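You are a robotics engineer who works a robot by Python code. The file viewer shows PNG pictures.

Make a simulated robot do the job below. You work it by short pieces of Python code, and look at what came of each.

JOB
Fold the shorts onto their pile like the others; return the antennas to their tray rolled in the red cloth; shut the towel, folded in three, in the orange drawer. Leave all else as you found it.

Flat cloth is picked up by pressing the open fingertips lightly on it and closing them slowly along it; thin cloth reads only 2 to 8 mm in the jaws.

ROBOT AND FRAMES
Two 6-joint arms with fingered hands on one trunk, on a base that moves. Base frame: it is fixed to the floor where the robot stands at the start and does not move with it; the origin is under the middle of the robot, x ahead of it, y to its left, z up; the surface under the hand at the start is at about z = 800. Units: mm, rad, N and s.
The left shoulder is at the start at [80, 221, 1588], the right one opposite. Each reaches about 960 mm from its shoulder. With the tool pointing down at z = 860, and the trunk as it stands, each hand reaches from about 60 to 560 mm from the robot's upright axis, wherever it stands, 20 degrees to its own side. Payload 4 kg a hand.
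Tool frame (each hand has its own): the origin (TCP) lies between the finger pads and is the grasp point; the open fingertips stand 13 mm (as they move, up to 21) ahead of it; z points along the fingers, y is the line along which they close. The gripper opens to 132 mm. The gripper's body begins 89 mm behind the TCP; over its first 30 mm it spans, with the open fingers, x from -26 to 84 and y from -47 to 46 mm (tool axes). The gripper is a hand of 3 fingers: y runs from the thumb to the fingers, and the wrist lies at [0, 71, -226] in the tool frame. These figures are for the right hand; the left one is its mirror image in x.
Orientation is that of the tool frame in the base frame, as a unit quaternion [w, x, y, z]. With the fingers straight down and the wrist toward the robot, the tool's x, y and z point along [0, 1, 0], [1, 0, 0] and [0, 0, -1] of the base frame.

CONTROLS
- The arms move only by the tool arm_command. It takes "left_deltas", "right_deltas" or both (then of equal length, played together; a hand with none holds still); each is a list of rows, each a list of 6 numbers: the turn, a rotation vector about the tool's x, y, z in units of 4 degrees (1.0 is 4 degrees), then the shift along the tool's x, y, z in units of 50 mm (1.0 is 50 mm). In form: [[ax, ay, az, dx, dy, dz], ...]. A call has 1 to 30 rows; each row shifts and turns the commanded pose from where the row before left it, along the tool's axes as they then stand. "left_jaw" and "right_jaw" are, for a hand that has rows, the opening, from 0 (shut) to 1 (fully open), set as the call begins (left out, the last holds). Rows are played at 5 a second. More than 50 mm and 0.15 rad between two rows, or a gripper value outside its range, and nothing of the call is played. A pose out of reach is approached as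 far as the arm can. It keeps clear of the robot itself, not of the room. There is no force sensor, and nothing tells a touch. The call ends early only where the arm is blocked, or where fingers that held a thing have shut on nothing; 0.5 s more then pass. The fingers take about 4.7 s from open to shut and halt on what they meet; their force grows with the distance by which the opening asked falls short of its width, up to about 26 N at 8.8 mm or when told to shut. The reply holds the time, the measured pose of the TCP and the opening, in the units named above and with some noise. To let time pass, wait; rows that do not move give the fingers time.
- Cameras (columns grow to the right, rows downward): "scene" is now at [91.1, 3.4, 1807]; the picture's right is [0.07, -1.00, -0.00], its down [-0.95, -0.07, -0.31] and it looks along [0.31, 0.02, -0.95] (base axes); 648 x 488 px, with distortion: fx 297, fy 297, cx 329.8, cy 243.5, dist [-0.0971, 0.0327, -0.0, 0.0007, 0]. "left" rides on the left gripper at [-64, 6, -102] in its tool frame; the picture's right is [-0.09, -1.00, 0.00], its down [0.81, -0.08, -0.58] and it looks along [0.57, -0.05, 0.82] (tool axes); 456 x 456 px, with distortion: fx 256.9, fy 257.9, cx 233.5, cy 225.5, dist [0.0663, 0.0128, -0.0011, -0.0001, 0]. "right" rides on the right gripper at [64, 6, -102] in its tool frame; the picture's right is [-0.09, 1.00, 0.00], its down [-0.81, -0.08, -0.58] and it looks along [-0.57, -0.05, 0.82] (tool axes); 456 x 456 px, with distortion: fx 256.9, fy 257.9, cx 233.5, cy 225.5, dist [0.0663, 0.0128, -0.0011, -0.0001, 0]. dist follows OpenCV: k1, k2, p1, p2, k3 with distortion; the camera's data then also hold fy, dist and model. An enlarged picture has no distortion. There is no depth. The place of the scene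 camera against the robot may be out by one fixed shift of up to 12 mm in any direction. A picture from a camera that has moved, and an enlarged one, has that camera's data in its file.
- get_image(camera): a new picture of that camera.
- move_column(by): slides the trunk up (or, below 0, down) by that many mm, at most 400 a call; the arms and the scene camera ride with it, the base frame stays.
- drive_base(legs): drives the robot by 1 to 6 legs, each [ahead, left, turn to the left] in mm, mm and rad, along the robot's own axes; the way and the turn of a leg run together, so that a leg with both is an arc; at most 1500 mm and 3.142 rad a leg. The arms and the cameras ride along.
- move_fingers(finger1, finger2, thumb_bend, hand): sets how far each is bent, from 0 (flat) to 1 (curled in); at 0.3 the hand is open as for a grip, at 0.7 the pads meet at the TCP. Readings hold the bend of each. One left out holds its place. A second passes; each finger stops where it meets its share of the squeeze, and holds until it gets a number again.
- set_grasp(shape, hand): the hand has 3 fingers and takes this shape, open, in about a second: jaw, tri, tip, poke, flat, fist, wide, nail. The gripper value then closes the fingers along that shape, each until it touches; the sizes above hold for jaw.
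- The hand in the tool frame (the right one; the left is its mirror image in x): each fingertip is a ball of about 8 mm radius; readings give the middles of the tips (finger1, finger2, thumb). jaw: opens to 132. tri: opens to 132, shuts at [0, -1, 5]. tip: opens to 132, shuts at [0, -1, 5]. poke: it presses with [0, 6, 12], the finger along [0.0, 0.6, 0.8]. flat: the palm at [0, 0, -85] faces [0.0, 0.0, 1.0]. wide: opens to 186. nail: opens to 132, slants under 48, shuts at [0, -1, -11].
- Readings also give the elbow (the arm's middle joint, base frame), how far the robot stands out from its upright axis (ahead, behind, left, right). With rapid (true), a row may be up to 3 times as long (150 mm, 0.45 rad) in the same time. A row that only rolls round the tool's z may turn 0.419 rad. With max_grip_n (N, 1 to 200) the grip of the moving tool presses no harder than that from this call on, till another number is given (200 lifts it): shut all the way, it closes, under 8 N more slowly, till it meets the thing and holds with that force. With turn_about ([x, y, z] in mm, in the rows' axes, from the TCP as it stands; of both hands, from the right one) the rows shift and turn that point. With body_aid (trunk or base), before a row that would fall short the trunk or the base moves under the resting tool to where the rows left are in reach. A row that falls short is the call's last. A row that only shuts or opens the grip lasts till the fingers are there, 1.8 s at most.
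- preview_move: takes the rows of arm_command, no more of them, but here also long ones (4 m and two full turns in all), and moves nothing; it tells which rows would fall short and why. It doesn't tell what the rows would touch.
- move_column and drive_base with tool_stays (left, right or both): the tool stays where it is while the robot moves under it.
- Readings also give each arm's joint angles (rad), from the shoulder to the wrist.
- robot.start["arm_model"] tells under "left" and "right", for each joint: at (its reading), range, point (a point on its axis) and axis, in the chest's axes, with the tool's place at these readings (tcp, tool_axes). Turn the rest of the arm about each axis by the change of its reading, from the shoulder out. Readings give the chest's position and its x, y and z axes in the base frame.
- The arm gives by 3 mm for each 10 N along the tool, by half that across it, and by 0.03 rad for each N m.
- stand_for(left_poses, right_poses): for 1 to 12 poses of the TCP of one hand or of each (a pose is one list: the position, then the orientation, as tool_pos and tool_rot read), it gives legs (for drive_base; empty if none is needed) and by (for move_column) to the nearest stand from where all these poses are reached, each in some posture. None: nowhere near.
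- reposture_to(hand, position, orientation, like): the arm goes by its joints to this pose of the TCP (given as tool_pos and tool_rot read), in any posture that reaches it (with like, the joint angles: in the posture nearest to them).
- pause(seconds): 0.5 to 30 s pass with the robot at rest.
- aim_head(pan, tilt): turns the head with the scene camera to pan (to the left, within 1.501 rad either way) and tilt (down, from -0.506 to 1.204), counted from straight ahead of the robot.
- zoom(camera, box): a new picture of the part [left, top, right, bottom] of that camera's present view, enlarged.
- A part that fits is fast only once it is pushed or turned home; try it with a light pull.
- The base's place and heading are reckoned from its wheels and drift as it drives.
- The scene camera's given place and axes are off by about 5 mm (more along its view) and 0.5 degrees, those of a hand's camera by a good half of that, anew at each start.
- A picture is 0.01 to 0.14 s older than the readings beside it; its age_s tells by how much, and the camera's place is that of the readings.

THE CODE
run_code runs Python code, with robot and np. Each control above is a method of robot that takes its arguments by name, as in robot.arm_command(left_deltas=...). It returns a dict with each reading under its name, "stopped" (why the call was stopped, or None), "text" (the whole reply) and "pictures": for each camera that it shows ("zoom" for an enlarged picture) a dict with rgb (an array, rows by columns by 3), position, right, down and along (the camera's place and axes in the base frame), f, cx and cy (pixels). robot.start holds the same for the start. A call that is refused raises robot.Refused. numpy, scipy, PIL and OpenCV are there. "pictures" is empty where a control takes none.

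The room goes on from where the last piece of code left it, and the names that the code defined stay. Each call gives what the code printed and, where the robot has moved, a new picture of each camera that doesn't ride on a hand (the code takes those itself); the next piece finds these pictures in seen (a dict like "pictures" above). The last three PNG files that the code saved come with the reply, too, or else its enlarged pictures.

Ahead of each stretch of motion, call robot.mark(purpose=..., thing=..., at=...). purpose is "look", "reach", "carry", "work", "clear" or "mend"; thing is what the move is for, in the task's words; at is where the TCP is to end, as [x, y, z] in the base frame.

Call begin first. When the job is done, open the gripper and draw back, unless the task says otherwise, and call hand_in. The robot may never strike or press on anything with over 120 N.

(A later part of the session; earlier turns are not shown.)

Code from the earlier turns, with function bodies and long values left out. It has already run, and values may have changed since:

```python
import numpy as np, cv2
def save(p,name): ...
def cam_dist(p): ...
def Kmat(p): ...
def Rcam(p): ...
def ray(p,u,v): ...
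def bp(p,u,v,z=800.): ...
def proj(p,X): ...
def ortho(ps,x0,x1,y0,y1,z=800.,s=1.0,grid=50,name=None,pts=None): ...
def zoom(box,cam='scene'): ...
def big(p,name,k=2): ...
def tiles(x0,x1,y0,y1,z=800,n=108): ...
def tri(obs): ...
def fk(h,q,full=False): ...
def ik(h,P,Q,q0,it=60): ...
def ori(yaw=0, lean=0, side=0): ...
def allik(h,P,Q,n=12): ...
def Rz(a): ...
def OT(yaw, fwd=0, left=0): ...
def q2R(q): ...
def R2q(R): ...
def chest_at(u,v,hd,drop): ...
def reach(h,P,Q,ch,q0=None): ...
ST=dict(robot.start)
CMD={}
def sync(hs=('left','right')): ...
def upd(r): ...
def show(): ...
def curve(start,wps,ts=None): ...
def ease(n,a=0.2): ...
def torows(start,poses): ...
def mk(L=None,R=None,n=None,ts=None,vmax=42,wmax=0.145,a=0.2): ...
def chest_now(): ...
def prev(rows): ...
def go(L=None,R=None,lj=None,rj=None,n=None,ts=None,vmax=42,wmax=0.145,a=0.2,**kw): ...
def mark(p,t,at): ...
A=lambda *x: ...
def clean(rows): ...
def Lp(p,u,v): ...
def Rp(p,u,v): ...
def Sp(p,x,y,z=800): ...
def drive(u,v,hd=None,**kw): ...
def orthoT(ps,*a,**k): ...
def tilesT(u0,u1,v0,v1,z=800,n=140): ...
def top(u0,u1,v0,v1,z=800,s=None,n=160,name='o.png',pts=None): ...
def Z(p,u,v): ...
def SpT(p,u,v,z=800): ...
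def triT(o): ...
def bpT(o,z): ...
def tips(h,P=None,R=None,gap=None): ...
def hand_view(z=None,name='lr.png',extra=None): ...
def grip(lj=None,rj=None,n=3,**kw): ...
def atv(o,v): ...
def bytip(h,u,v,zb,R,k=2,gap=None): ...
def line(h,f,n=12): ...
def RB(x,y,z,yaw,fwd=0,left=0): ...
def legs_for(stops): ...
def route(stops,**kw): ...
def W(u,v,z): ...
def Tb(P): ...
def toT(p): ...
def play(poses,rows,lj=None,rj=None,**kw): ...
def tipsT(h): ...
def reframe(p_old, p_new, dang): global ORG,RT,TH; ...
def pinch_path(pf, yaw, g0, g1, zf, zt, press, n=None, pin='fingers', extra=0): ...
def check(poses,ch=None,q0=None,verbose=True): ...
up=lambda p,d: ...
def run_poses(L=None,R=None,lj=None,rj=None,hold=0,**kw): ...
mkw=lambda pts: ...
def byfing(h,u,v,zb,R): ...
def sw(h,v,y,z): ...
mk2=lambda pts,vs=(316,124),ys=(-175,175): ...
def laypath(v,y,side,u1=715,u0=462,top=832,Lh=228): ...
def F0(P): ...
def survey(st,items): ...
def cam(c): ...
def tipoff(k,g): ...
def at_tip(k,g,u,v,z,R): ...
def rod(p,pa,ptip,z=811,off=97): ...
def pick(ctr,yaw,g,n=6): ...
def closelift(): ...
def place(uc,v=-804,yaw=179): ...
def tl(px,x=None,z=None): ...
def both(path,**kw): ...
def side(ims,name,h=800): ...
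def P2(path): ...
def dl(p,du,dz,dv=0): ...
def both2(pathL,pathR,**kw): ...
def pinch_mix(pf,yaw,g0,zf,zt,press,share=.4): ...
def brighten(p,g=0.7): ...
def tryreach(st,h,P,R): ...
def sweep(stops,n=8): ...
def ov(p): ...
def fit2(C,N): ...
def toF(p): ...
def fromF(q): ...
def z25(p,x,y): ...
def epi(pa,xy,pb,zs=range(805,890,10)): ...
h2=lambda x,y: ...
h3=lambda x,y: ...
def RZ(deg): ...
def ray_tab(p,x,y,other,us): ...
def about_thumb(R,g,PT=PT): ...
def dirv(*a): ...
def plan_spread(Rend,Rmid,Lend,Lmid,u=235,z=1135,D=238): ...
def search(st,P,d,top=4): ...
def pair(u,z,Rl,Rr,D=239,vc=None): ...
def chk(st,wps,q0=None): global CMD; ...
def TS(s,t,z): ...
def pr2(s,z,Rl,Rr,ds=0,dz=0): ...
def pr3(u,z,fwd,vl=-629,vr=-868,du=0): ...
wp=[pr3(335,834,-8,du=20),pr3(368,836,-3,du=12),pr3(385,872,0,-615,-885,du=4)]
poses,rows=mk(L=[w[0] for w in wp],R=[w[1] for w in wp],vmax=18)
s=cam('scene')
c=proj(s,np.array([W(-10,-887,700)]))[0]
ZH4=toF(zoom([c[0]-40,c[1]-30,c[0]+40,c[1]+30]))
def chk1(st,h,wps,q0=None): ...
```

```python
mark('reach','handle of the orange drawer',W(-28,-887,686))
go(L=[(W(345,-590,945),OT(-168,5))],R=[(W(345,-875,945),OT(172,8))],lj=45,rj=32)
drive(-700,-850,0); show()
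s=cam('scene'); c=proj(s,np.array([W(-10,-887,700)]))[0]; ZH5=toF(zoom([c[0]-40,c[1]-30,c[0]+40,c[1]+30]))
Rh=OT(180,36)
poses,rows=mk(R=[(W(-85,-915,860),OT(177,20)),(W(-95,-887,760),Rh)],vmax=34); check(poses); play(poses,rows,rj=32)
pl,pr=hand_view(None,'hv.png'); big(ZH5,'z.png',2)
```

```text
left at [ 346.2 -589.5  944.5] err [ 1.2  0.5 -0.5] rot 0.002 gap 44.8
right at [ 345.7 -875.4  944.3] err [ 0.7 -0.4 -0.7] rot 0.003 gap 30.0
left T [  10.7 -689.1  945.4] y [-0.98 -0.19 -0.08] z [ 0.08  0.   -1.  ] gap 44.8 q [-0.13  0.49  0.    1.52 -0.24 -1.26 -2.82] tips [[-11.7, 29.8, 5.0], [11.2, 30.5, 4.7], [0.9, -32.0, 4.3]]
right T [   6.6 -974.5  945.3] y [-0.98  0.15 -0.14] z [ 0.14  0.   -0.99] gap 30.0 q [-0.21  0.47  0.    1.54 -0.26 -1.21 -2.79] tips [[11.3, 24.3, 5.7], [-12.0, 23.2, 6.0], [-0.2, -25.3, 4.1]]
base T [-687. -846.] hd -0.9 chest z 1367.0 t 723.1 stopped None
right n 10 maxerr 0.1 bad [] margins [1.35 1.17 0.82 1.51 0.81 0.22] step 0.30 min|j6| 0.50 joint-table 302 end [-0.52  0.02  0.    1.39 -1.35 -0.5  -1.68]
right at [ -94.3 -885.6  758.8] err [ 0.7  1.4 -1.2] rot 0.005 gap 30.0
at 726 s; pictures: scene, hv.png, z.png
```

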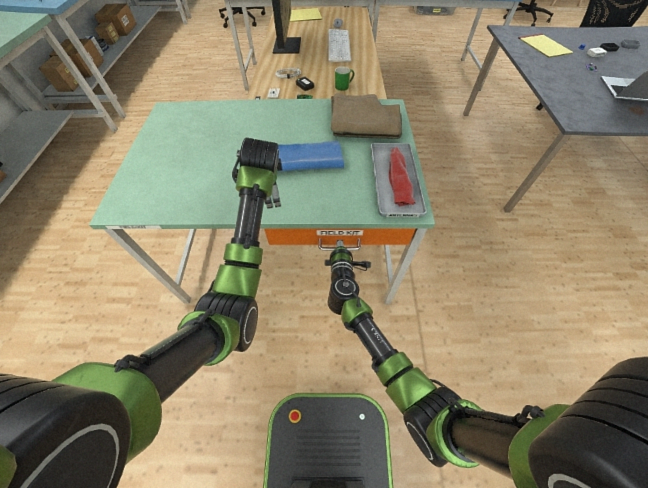

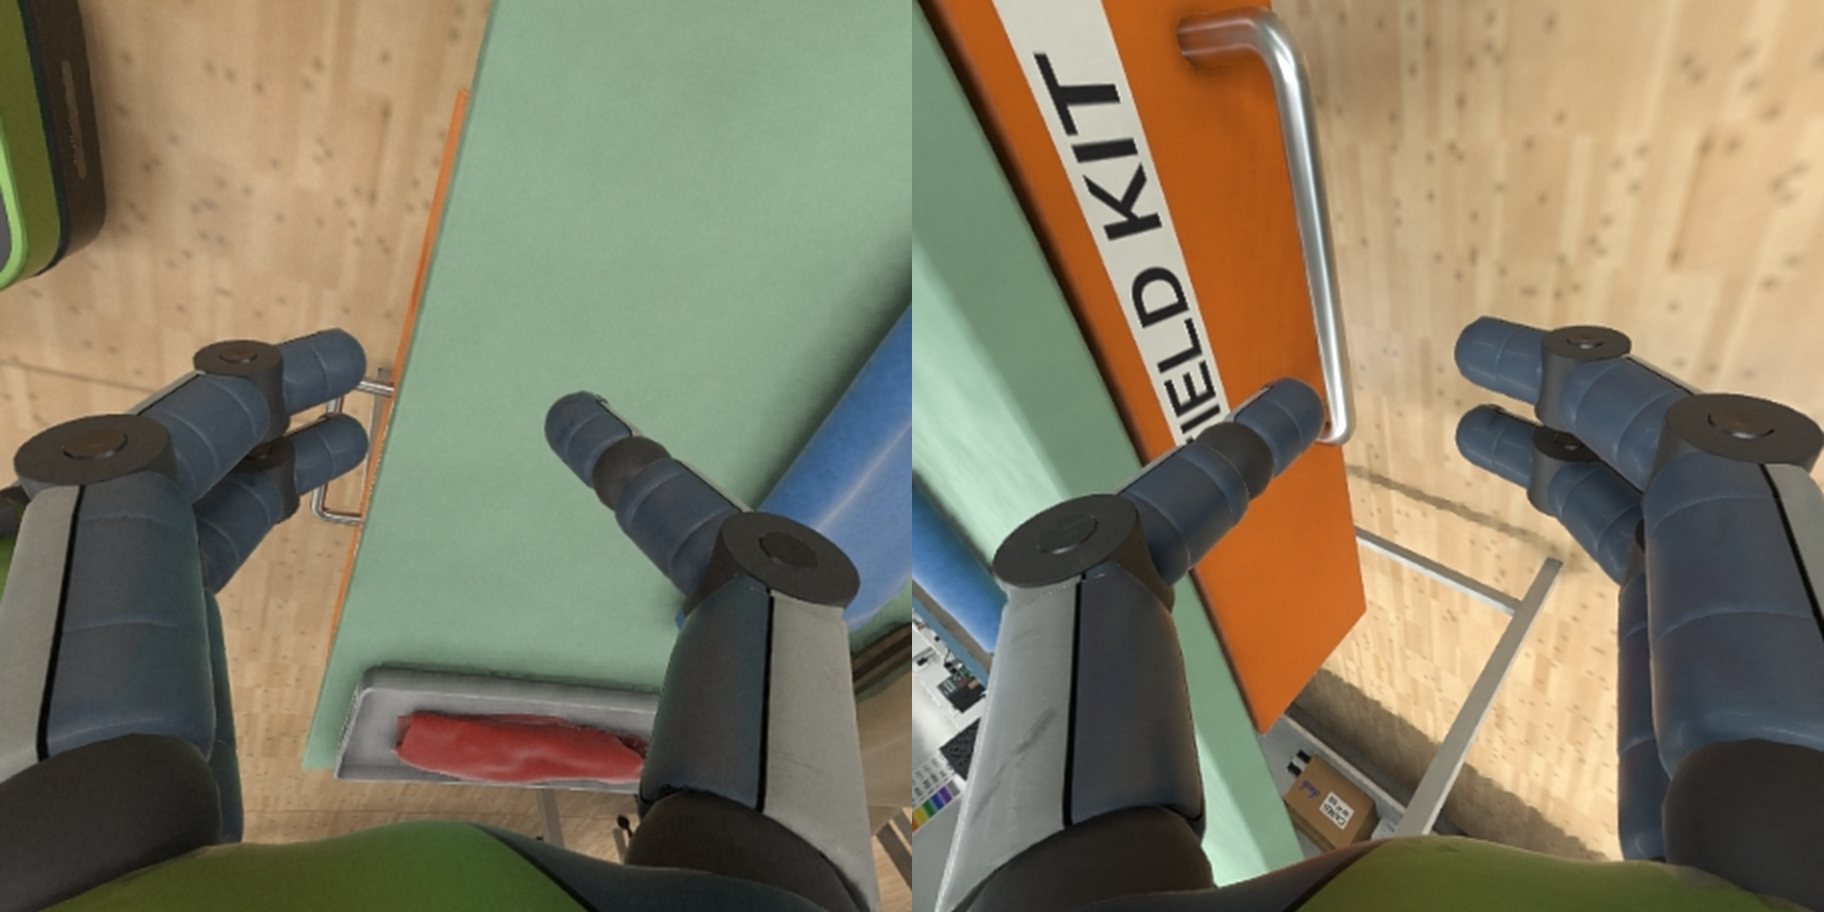

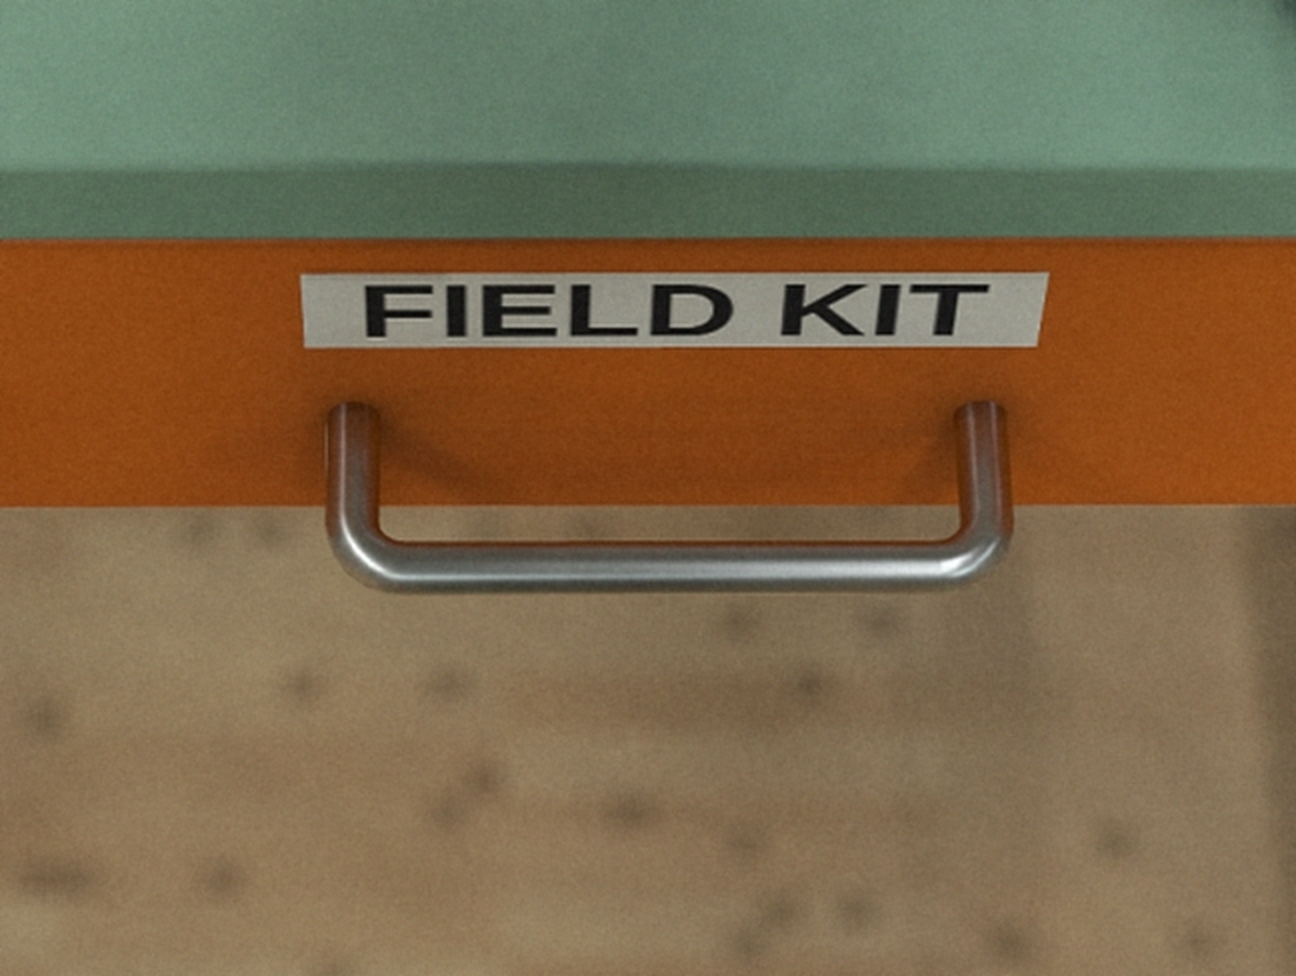

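```python
Z5=fromF(ZH5)
print('post root',triT([Rp(pr,1183,37),Lp(pl,362,520)]),triT([Rp(pr,1183,37),Z(Z5,980,414)]))
print('right bend',triT([Rp(pr,1276,43),Lp(pl,319,513)]),triT([Rp(pr,1276,43),Z(Z5,977,557)]))
print('left bend',triT([Rp(pr,1340,432),Z(Z5,362,558)]))
print('face left-bottom',triT([Rp(pr,1366,609),Lp(pl,458,91)]))
for z in (690,695,700,705): print(z,'bar R',[bpT(Rp(pr,x,y),z)[:2] for x,y in[(1297,120),(1318,240),(1338,380)]],'L',[bpT(Lp(pl,x,y),z)[:2] for x,y in[(335,408),(320,495)]],'S',bpT(Z(Z5,660,566),z)[:2])
print('edge',[bpT(Lp(pl,x,y),801)[:2] for x,y in[(497,0),(415,305),(345,600),(304,768)]])
s=cam('scene'); print([bpT((s,x,y),801)[:2] for x,y in[(91,222.5),(436,221.5),(402,99),(156.5,101)]])
```

```text
post root (array([  17.3, -959.8,  701. ]), [3.0, 3.0]) (array([   3.4, -960. ,  714.7]), [0.5, 0.5])
right bend (array([ -21.2, -956.5,  701.4]), [1.3, 1.3]) (array([ -35.3, -956.3,  717.1]), [0.1, 0.1])
left bend (array([ -20.4, -822.8,  699.3]), [2.3, 2.3])
face left-bottom (array([  17.8, -633.7,  664.6]), [1.2, 1.2])
690 bar R [array([ -12.3, -939. ]), array([ -13.3, -902.2]), array([ -12.4, -843.4])] L [array([ -23.9, -852. ]), array([ -24. , -944.3])] S [ -20.1 -888.3]
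695 bar R [array([ -17.1, -939.3]), array([ -18.1, -903.8]), array([ -17.2, -846.9])] L [array([ -23.8, -848.8]), array([ -23.9, -939.8])] S [ -23.2 -888.1]
700 bar R [array([ -21.9, -939.6]), array([ -22.8, -905.3]), array([ -22. , -850.3])] L [array([ -23.6, -845.6]), array([ -23.7, -935.3])] S [ -26.2 -887.9]
705 bar R [array([ -26.6, -939.9]), array([ -27.6, -906.8]), array([ -26.7, -853.8])] L [array([ -23.4, -842.4]), array([ -23.5, -930.8])] S [ -29.3 -887.7]
edge [array([  13. , -603.2]), array([   8.7, -714.7]), array([   9.5, -940. ]), array([   11.1, -1192.7])]
[array([31.5, -5.9]), array([   18. , -1216.9]), array([  755.9, -1212.1]), array([780.8,  -4. ])]
at 726 s; pictures: none, as the robot has not moved
```

```python
PH=W(-21,-889,698)
poses,rows=mk(R=[(PH-Rh[:,2]*45,Rh),(PH,Rh)],vmax=22); check(poses); play(poses,rows,rj=28)
pr0=cam('right')
grip(rj=0,n=1); show(); pr=cam('right'); side([pr0,pr],'z.png',900)
```

```text
right n 6 maxerr 0.1 bad [] margins [1.37 1.19 0.79 0.91 1.52 1.34] step 0.19 min|j6| 0.42 joint-table 214 end [-0.43  0.3   0.    0.83 -1.96 -0.44 -1.04]
right at [ -19.3 -888.   697.2] err [ 1.7  1.  -0.8] rot 0.007 gap 28.0
left T [  13.  -687.7  943.8] y [-0.98 -0.19 -0.08] z [ 0.08  0.   -1.  ] gap 44.8 q [-0.13  0.48  0.    1.53 -0.24 -1.27 -2.82] tips [[-11.7, 29.8, 5.0], [11.2, 30.5, 4.7], [0.9, -32.0, 4.3]]
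right T [ -18.7 -887.9  693.9] y [-0.81  0.   -0.58] z [ 0.58 -0.   -0.81] gap 0.0 q [-0.44  0.3   0.    0.82 -1.95 -0.45 -1.04] tips [[12.6, 4.8, 4.4], [-12.5, 5.4, 4.9], [0.2, -2.3, 1.2]]
base T [-687. -846.] hd -0.9 chest z 1366.8 t 729.1 stopped None
at 729 s; pictures: scene, z.png
```

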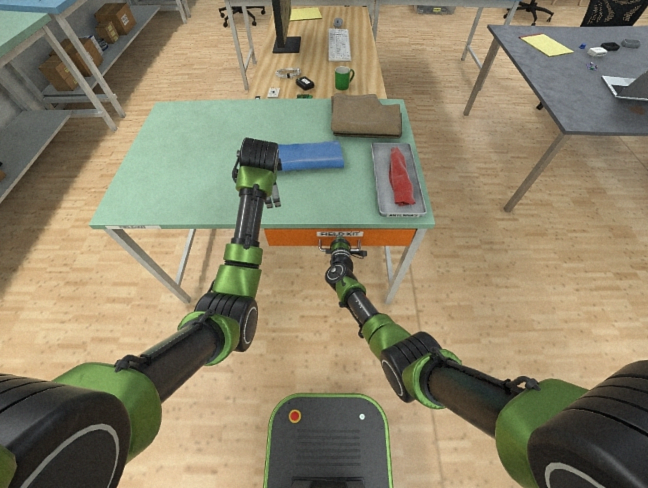

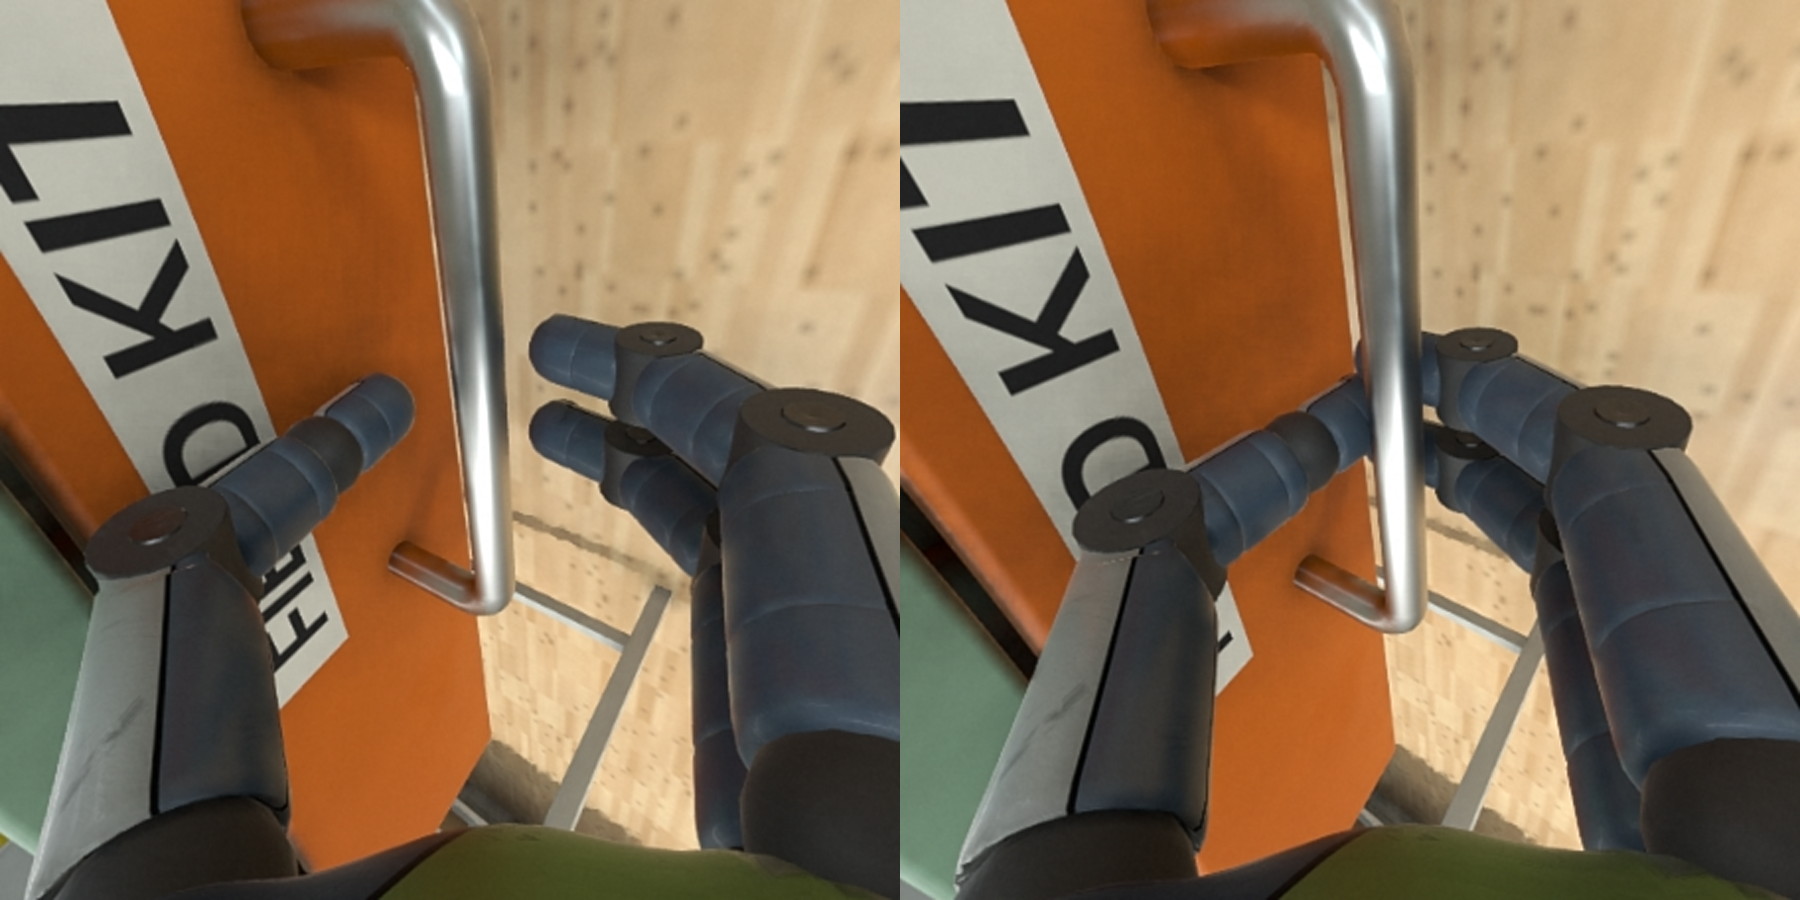

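```python
mark('work','orange drawer: pull it open',W(-300,-888,694))
run_poses(R=[(W(u,-888.5,694),Rh) for u in (-21,-24,-29,-35,-42)],rj=0)
pr=cam('right'); big(pr,'z.png',1.6); show()
```

```text
right at [ -39.5 -887.7  691.9] err [ 2.5  0.8 -2.1] rot 0.007 gap 0.0
left T [  12.2 -688.   944.3] y [-0.98 -0.19 -0.08] z [ 0.08  0.   -1.  ] gap 44.8 q [-0.13  0.48  0.    1.53 -0.23 -1.27 -2.82] tips [[-11.7, 29.8, 5.0], [11.2, 30.5, 4.7], [0.9, -32.0, 4.3]]
right T [ -39.5 -887.7  691.9] y [-0.81  0.01 -0.59] z [ 0.59 -0.   -0.81] gap 0.0 q [-0.46  0.24  0.    0.9  -1.9  -0.47 -1.09] tips [[12.1, 2.9, 3.2], [-11.5, 2.5, 3.3], [0.0, -1.1, 0.3]]
base T [-687. -846.] hd -0.9 chest z 1367.0 t 730.7 stopped None
at 731 s; pictures: scene, z.png
```

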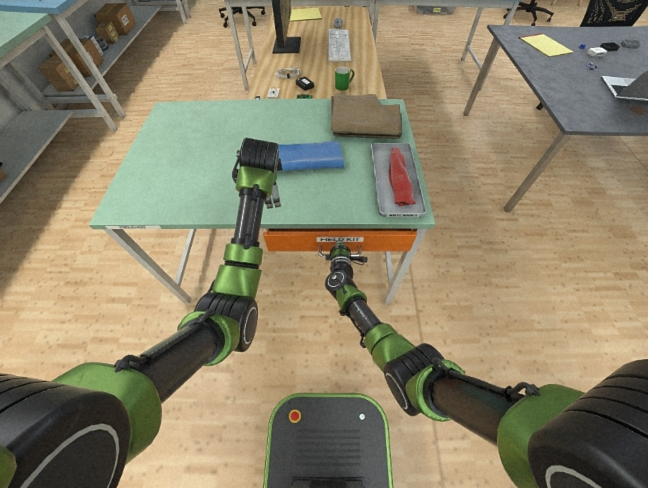

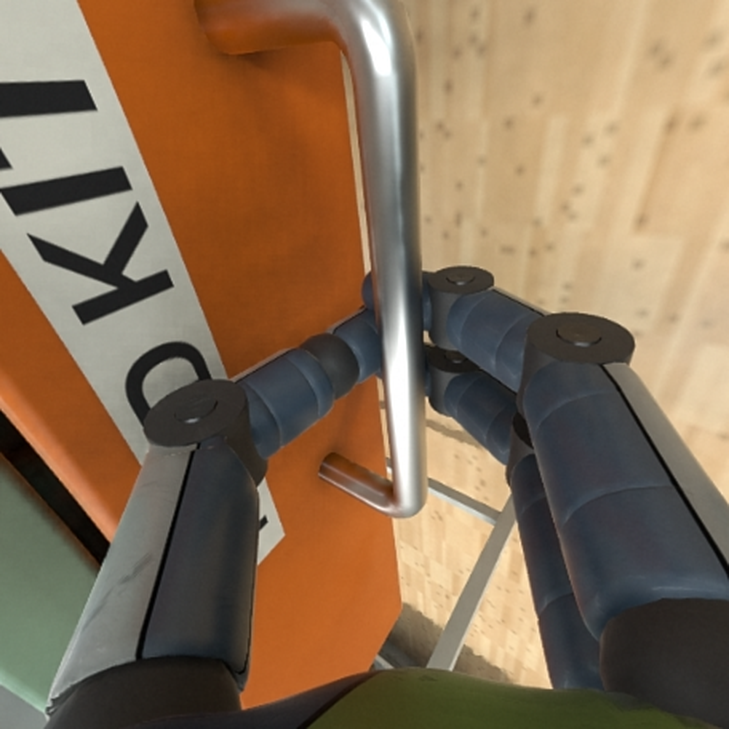

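```python
poses,rows=mk(R=[(W(-55,-888.5,692),Rh),(W(-200,-888.5,692),Rh)],vmax=18); check(poses); play(poses,rows,rj=0)
s=cam('scene'); c=proj(s,np.array([W(-60,-887,740)]))[0]; z1=zoom([c[0]-110,c[1]-70,c[0]+110,c[1]+70]); big(z1,'z.png',2.2)
pl,pr=hand_view(None,'hv.png')
```

```text
right n 11 maxerr 0.1 bad [] margins [1.17 1.   0.9  0.97 1.35 1.72] step 0.06 min|j6| 0.46 joint-table 240 end [-0.69 -0.16  0.    1.36 -1.64 -0.66 -1.29]
right at [-197.9 -887.1  691.1] err [ 2.1  1.4 -0.9] rot 0.004 gap 0.0
at 733 s; pictures: scene, z.png, hv.png
```

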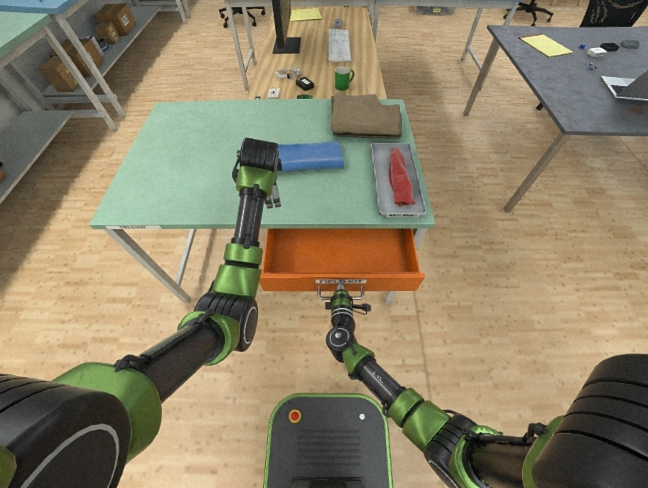

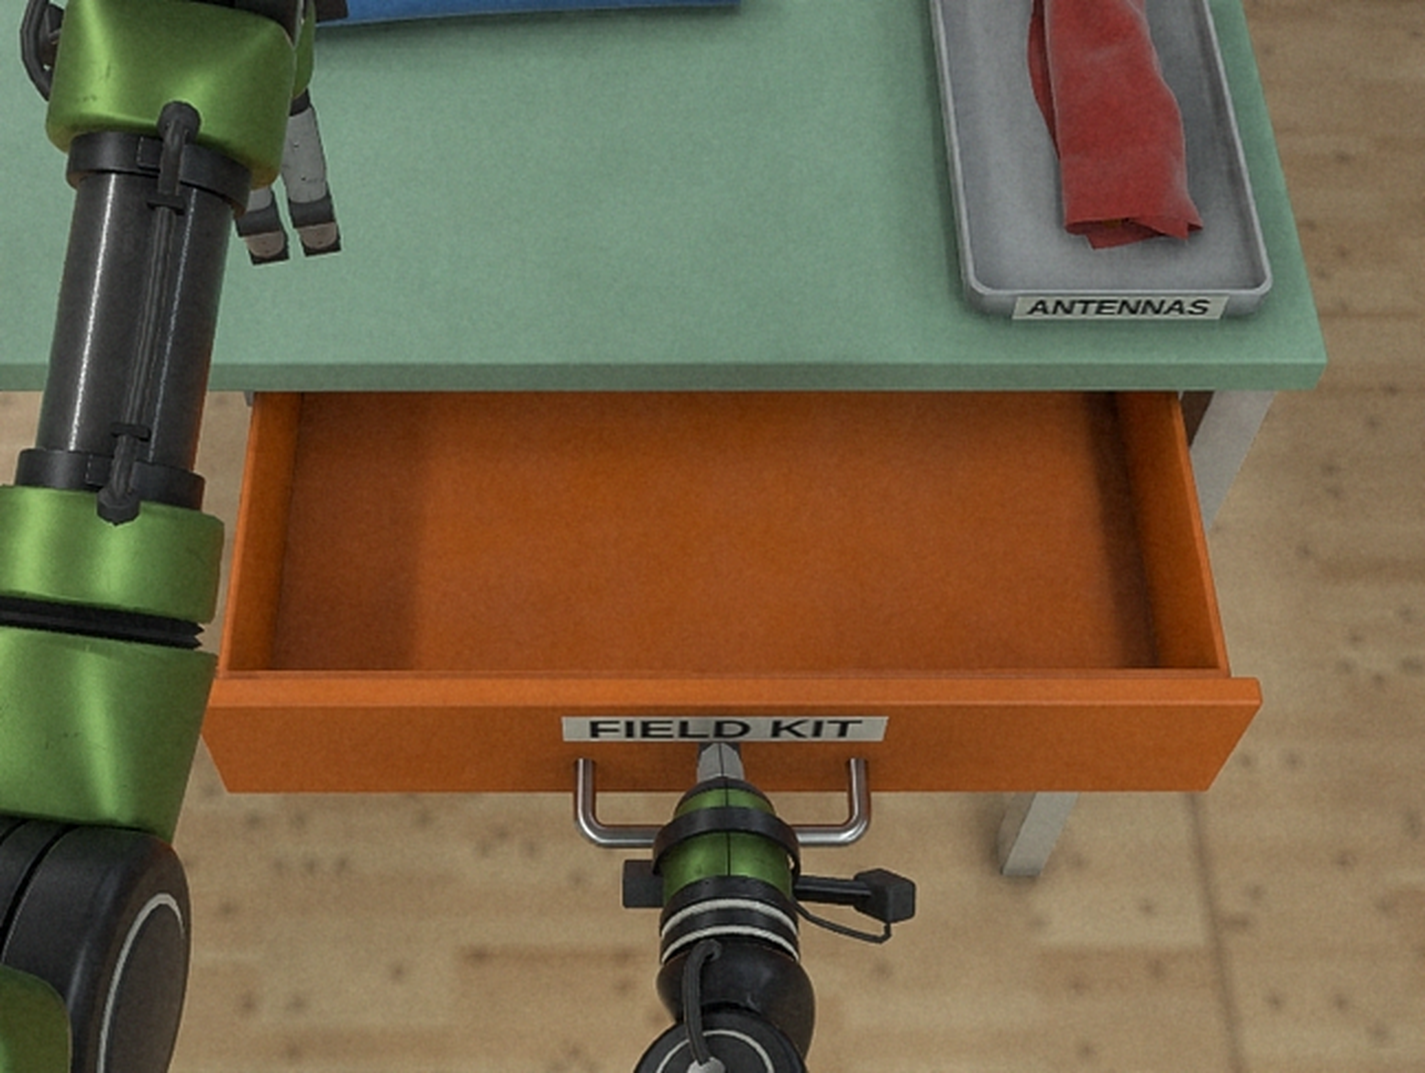

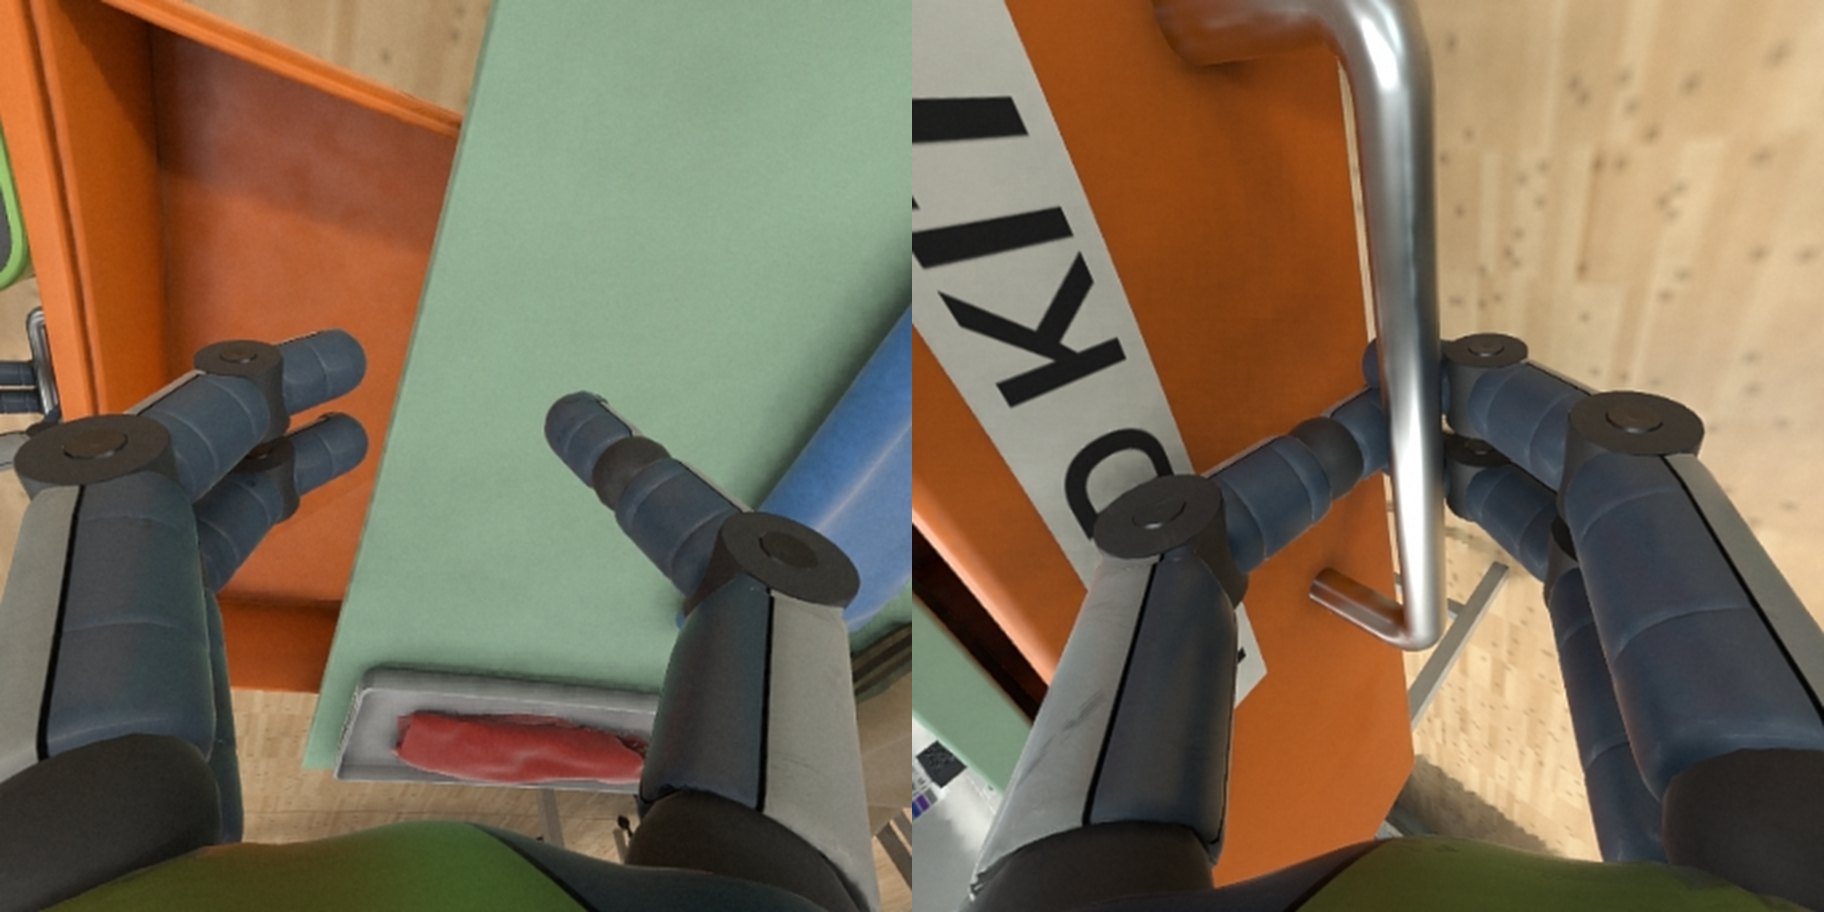

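```python
for a,b in ((-200,-245),(-245,-290)):
    run_poses(R=[(W(u,-888,692),Rh) for u in np.linspace(a,b,7)[1:]],rj=0)
    if abs(Tb(ST['right_tool_pos'])[0]-b)>5: break
s=cam('scene'); c=proj(s,np.array([W(-110,-887,740)]))[0]; z1=zoom([c[0]-110,c[1]-75,c[0]+110,c[1]+80]); big(z1,'z.png',2)
pl,pr=hand_view(None,'hv.png')
```

```text
right at [-242.9 -887.   691. ] err [ 2.1  1.  -1. ] rot 0.007 gap 0.0
right at [-288.  -887.   690.8] err [ 2.   1.  -1.2] rot 0.004 gap 0.0
at 737 s; pictures: scene, z.png, hv.png
```

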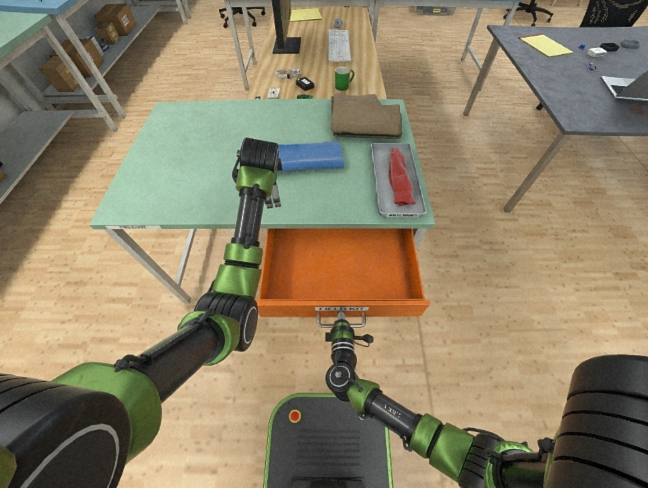

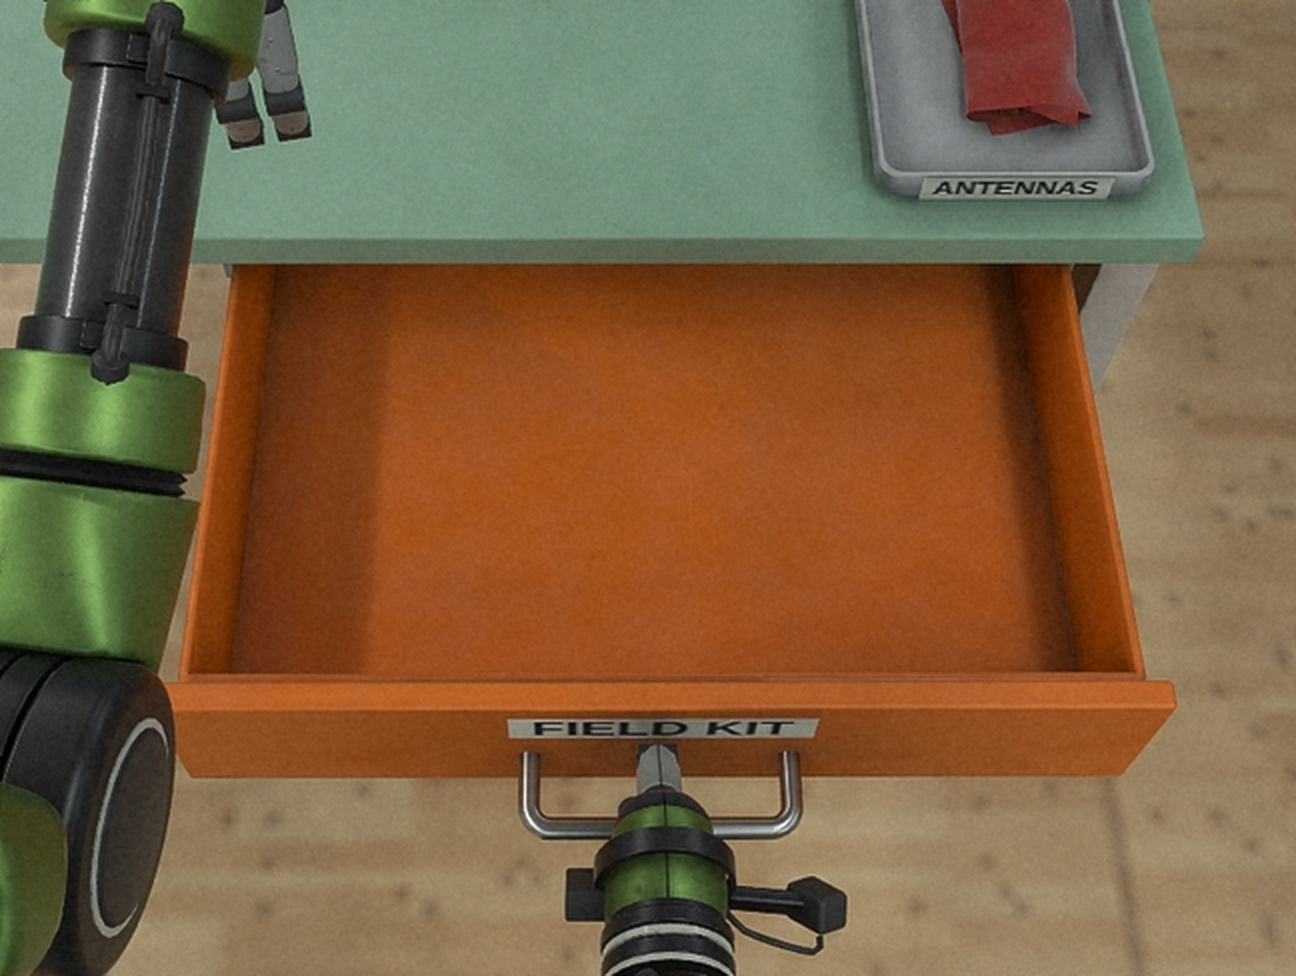

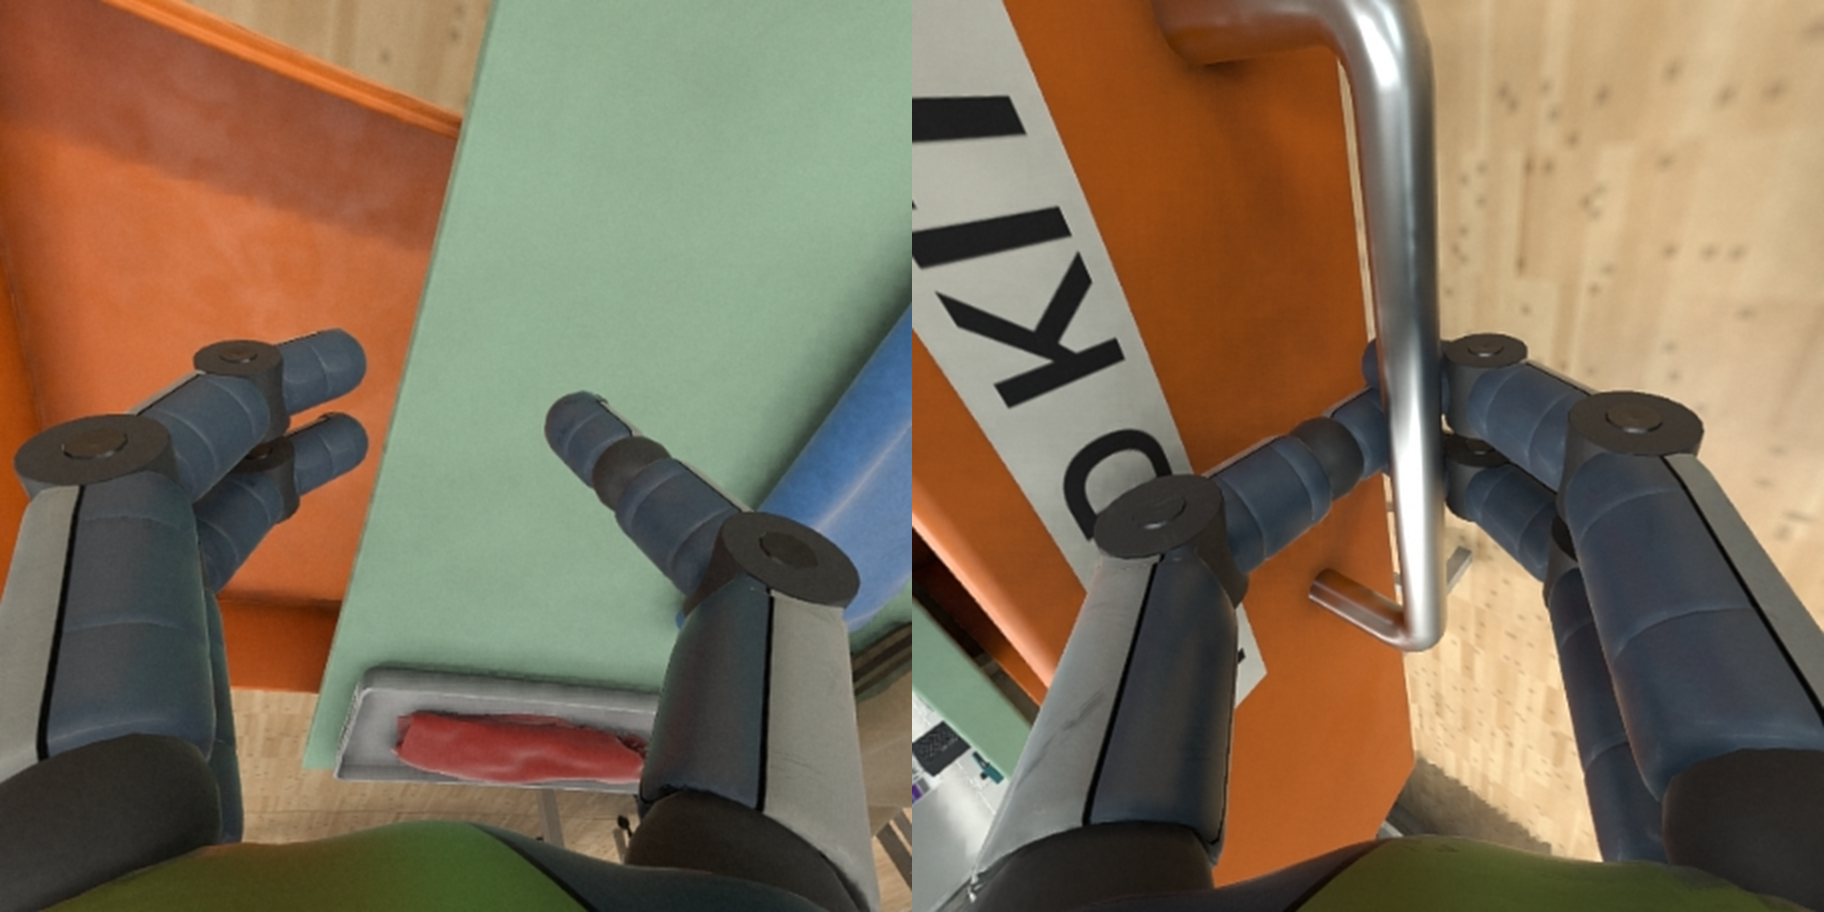

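```python
for z in (750,760,770): print('top',z,[bpT(Z(z1,x,y),z)[:2] for x,y in[(240,266),(189,668),(1067,266),(1134,668),(660,675)]],'Lcam',bpT(Lp(pl,300,78),z)[:2],bpT(Lp(pl,270,690),z)[:2])
for z in (665,675,685): print('floor',z,[bpT(Z(z1,x,y),z)[:2] for x,y in[(275,266),(230,668),(1015,266),(1078,668)]],'Lcam',bpT(Lp(pl,280,601),z)[:2],bpT(Lp(pl,35,400),z)[:2])
mark('clear','orange drawer handle',W(-320,-888,760))
go(R=[(W(-288,-887.5,692),Rh)],n=2,rj=34); grip(rj=34,n=1)
mark('reach','folded towel',W(270,-870,900))
P0=CMD['right'][0]
poses,rows=mk(R=[(P0-Rh[:,2]*45,Rh),(W(-315,-895,830),OT(178,28)),(W(-180,-930,930),OT(175,12)),(W(-20,-965,945),OT(174,5))],L=[(W(-20,-720,945),OT(-172,5))],vmax=36); check(poses)
```

```text
top 750 [array([  30. , -639.6]), array([-230.7, -638.6]), array([   24.1, -1145.4]), array([ -236.4, -1139.1]), array([-237.5, -887.9])] Lcam [ -58.2 -648.1] [  -35.5 -1152.8]
top 760 [array([  22.9, -642.1]), array([-234.7, -641.1]), array([   17.1, -1141.9]), array([ -240.4, -1135.7]), array([-241.4, -887.5])] Lcam [ -56.6 -647.3] [  -34.7 -1134.9]
top 770 [array([  15.7, -644.6]), array([-238.8, -643.5]), array([   10. , -1138.4]), array([ -244.4, -1132.3]), array([-245.4, -887. ])] Lcam [ -55.  -646.5] [  -33.9 -1117.1]
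floor 665 [array([  90.2, -642.3]), array([-196.4, -641.5]), array([   84.5, -1139.9]), array([ -202.1, -1135.4])] Lcam [  -46.7 -1128.1] [-239.5 -914.9]
floor 675 [array([  83.1, -644.5]), array([-200.5, -643.7]), array([   77.4, -1136.8]), array([ -206.1, -1132.3])] Lcam [  -45.8 -1114.9] [-233.5 -907.3]
floor 685 [array([  76. , -646.7]), array([-204.5, -645.9]), array([   70.4, -1133.7]), array([ -210.1, -1129.2])] Lcam [  -44.9 -1101.7] [-227.5 -899.7]
right at [-288.3 -886.2  690.3] err [-0.3  1.3 -1.7] rot 0.007 gap 30.8
left n 19 maxerr 0.0 bad [] margins [1.67 1.57 0.94 2.62 0.71 0.18] step 0.01 min|j6| 1.26 joint-table 373 end [-0.19  0.42  0.    1.63 -0.24 -1.3  -2.82]
right n 19 maxerr 0.1 bad [] margins [0.83 0.71 0.35 1.32 0.69 0.16] step 0.18 min|j6| 0.91 joint-table 380 end [-0.23  0.44  0.    1.6  -0.23 -1.29 -2.84]
arm-arm 226
at 738 s; pictures: scene
```

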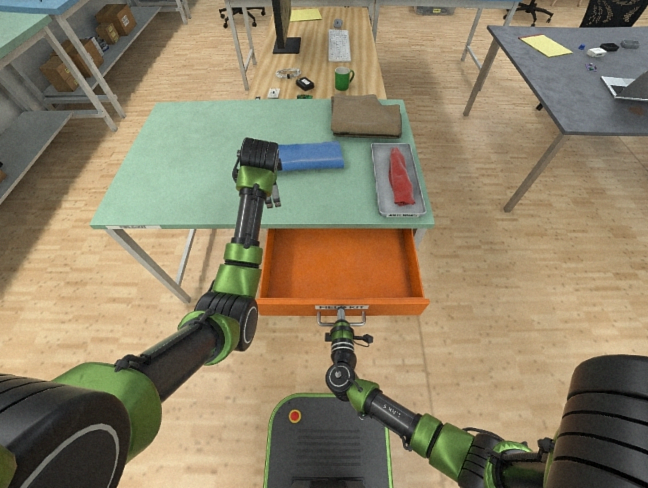

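```python
play(poses,rows,lj=50,rj=50)
drive(-480,-758,0); show()
t=top(-60,500,-960,-540,z=808,s=2.0,name='o.png')
pl,pr=hand_view(803,'hv.png')
```

```text
left at [ -18.3 -719.2  943.2] err [ 1.7  0.8 -1.8] rot 0.005 gap 49.3
right at [ -19.3 -963.9  944. ] err [ 0.7  1.1 -1. ] rot 0.007 gap 50.7
left T [ 184.1 -626.1  943.8] y [-0.98 -0.15 -0.09] z [ 0.09 -0.   -1.  ] gap 49.3 q [-0.19  0.41  0.    1.64 -0.24 -1.3  -2.82] tips [[-11.6, 32.9, 4.8], [11.6, 33.0, 5.6], [-0.8, -34.0, 3.7]]
right T [ 186.6 -870.7  944.3] y [-0.99  0.09 -0.09] z [ 0.09 -0.   -1.  ] gap 50.7 q [-0.23  0.43  0.    1.62 -0.24 -1.29 -2.84] tips [[12.1, 32.5, 5.0], [-11.9, 32.2, 4.9], [-0.9, -34.8, 4.3]]
base T [-482. -762.] hd 0.1 chest z 1367.0 t 745.3 stopped None
at 745 s; pictures: scene, o.png, hv.png
```

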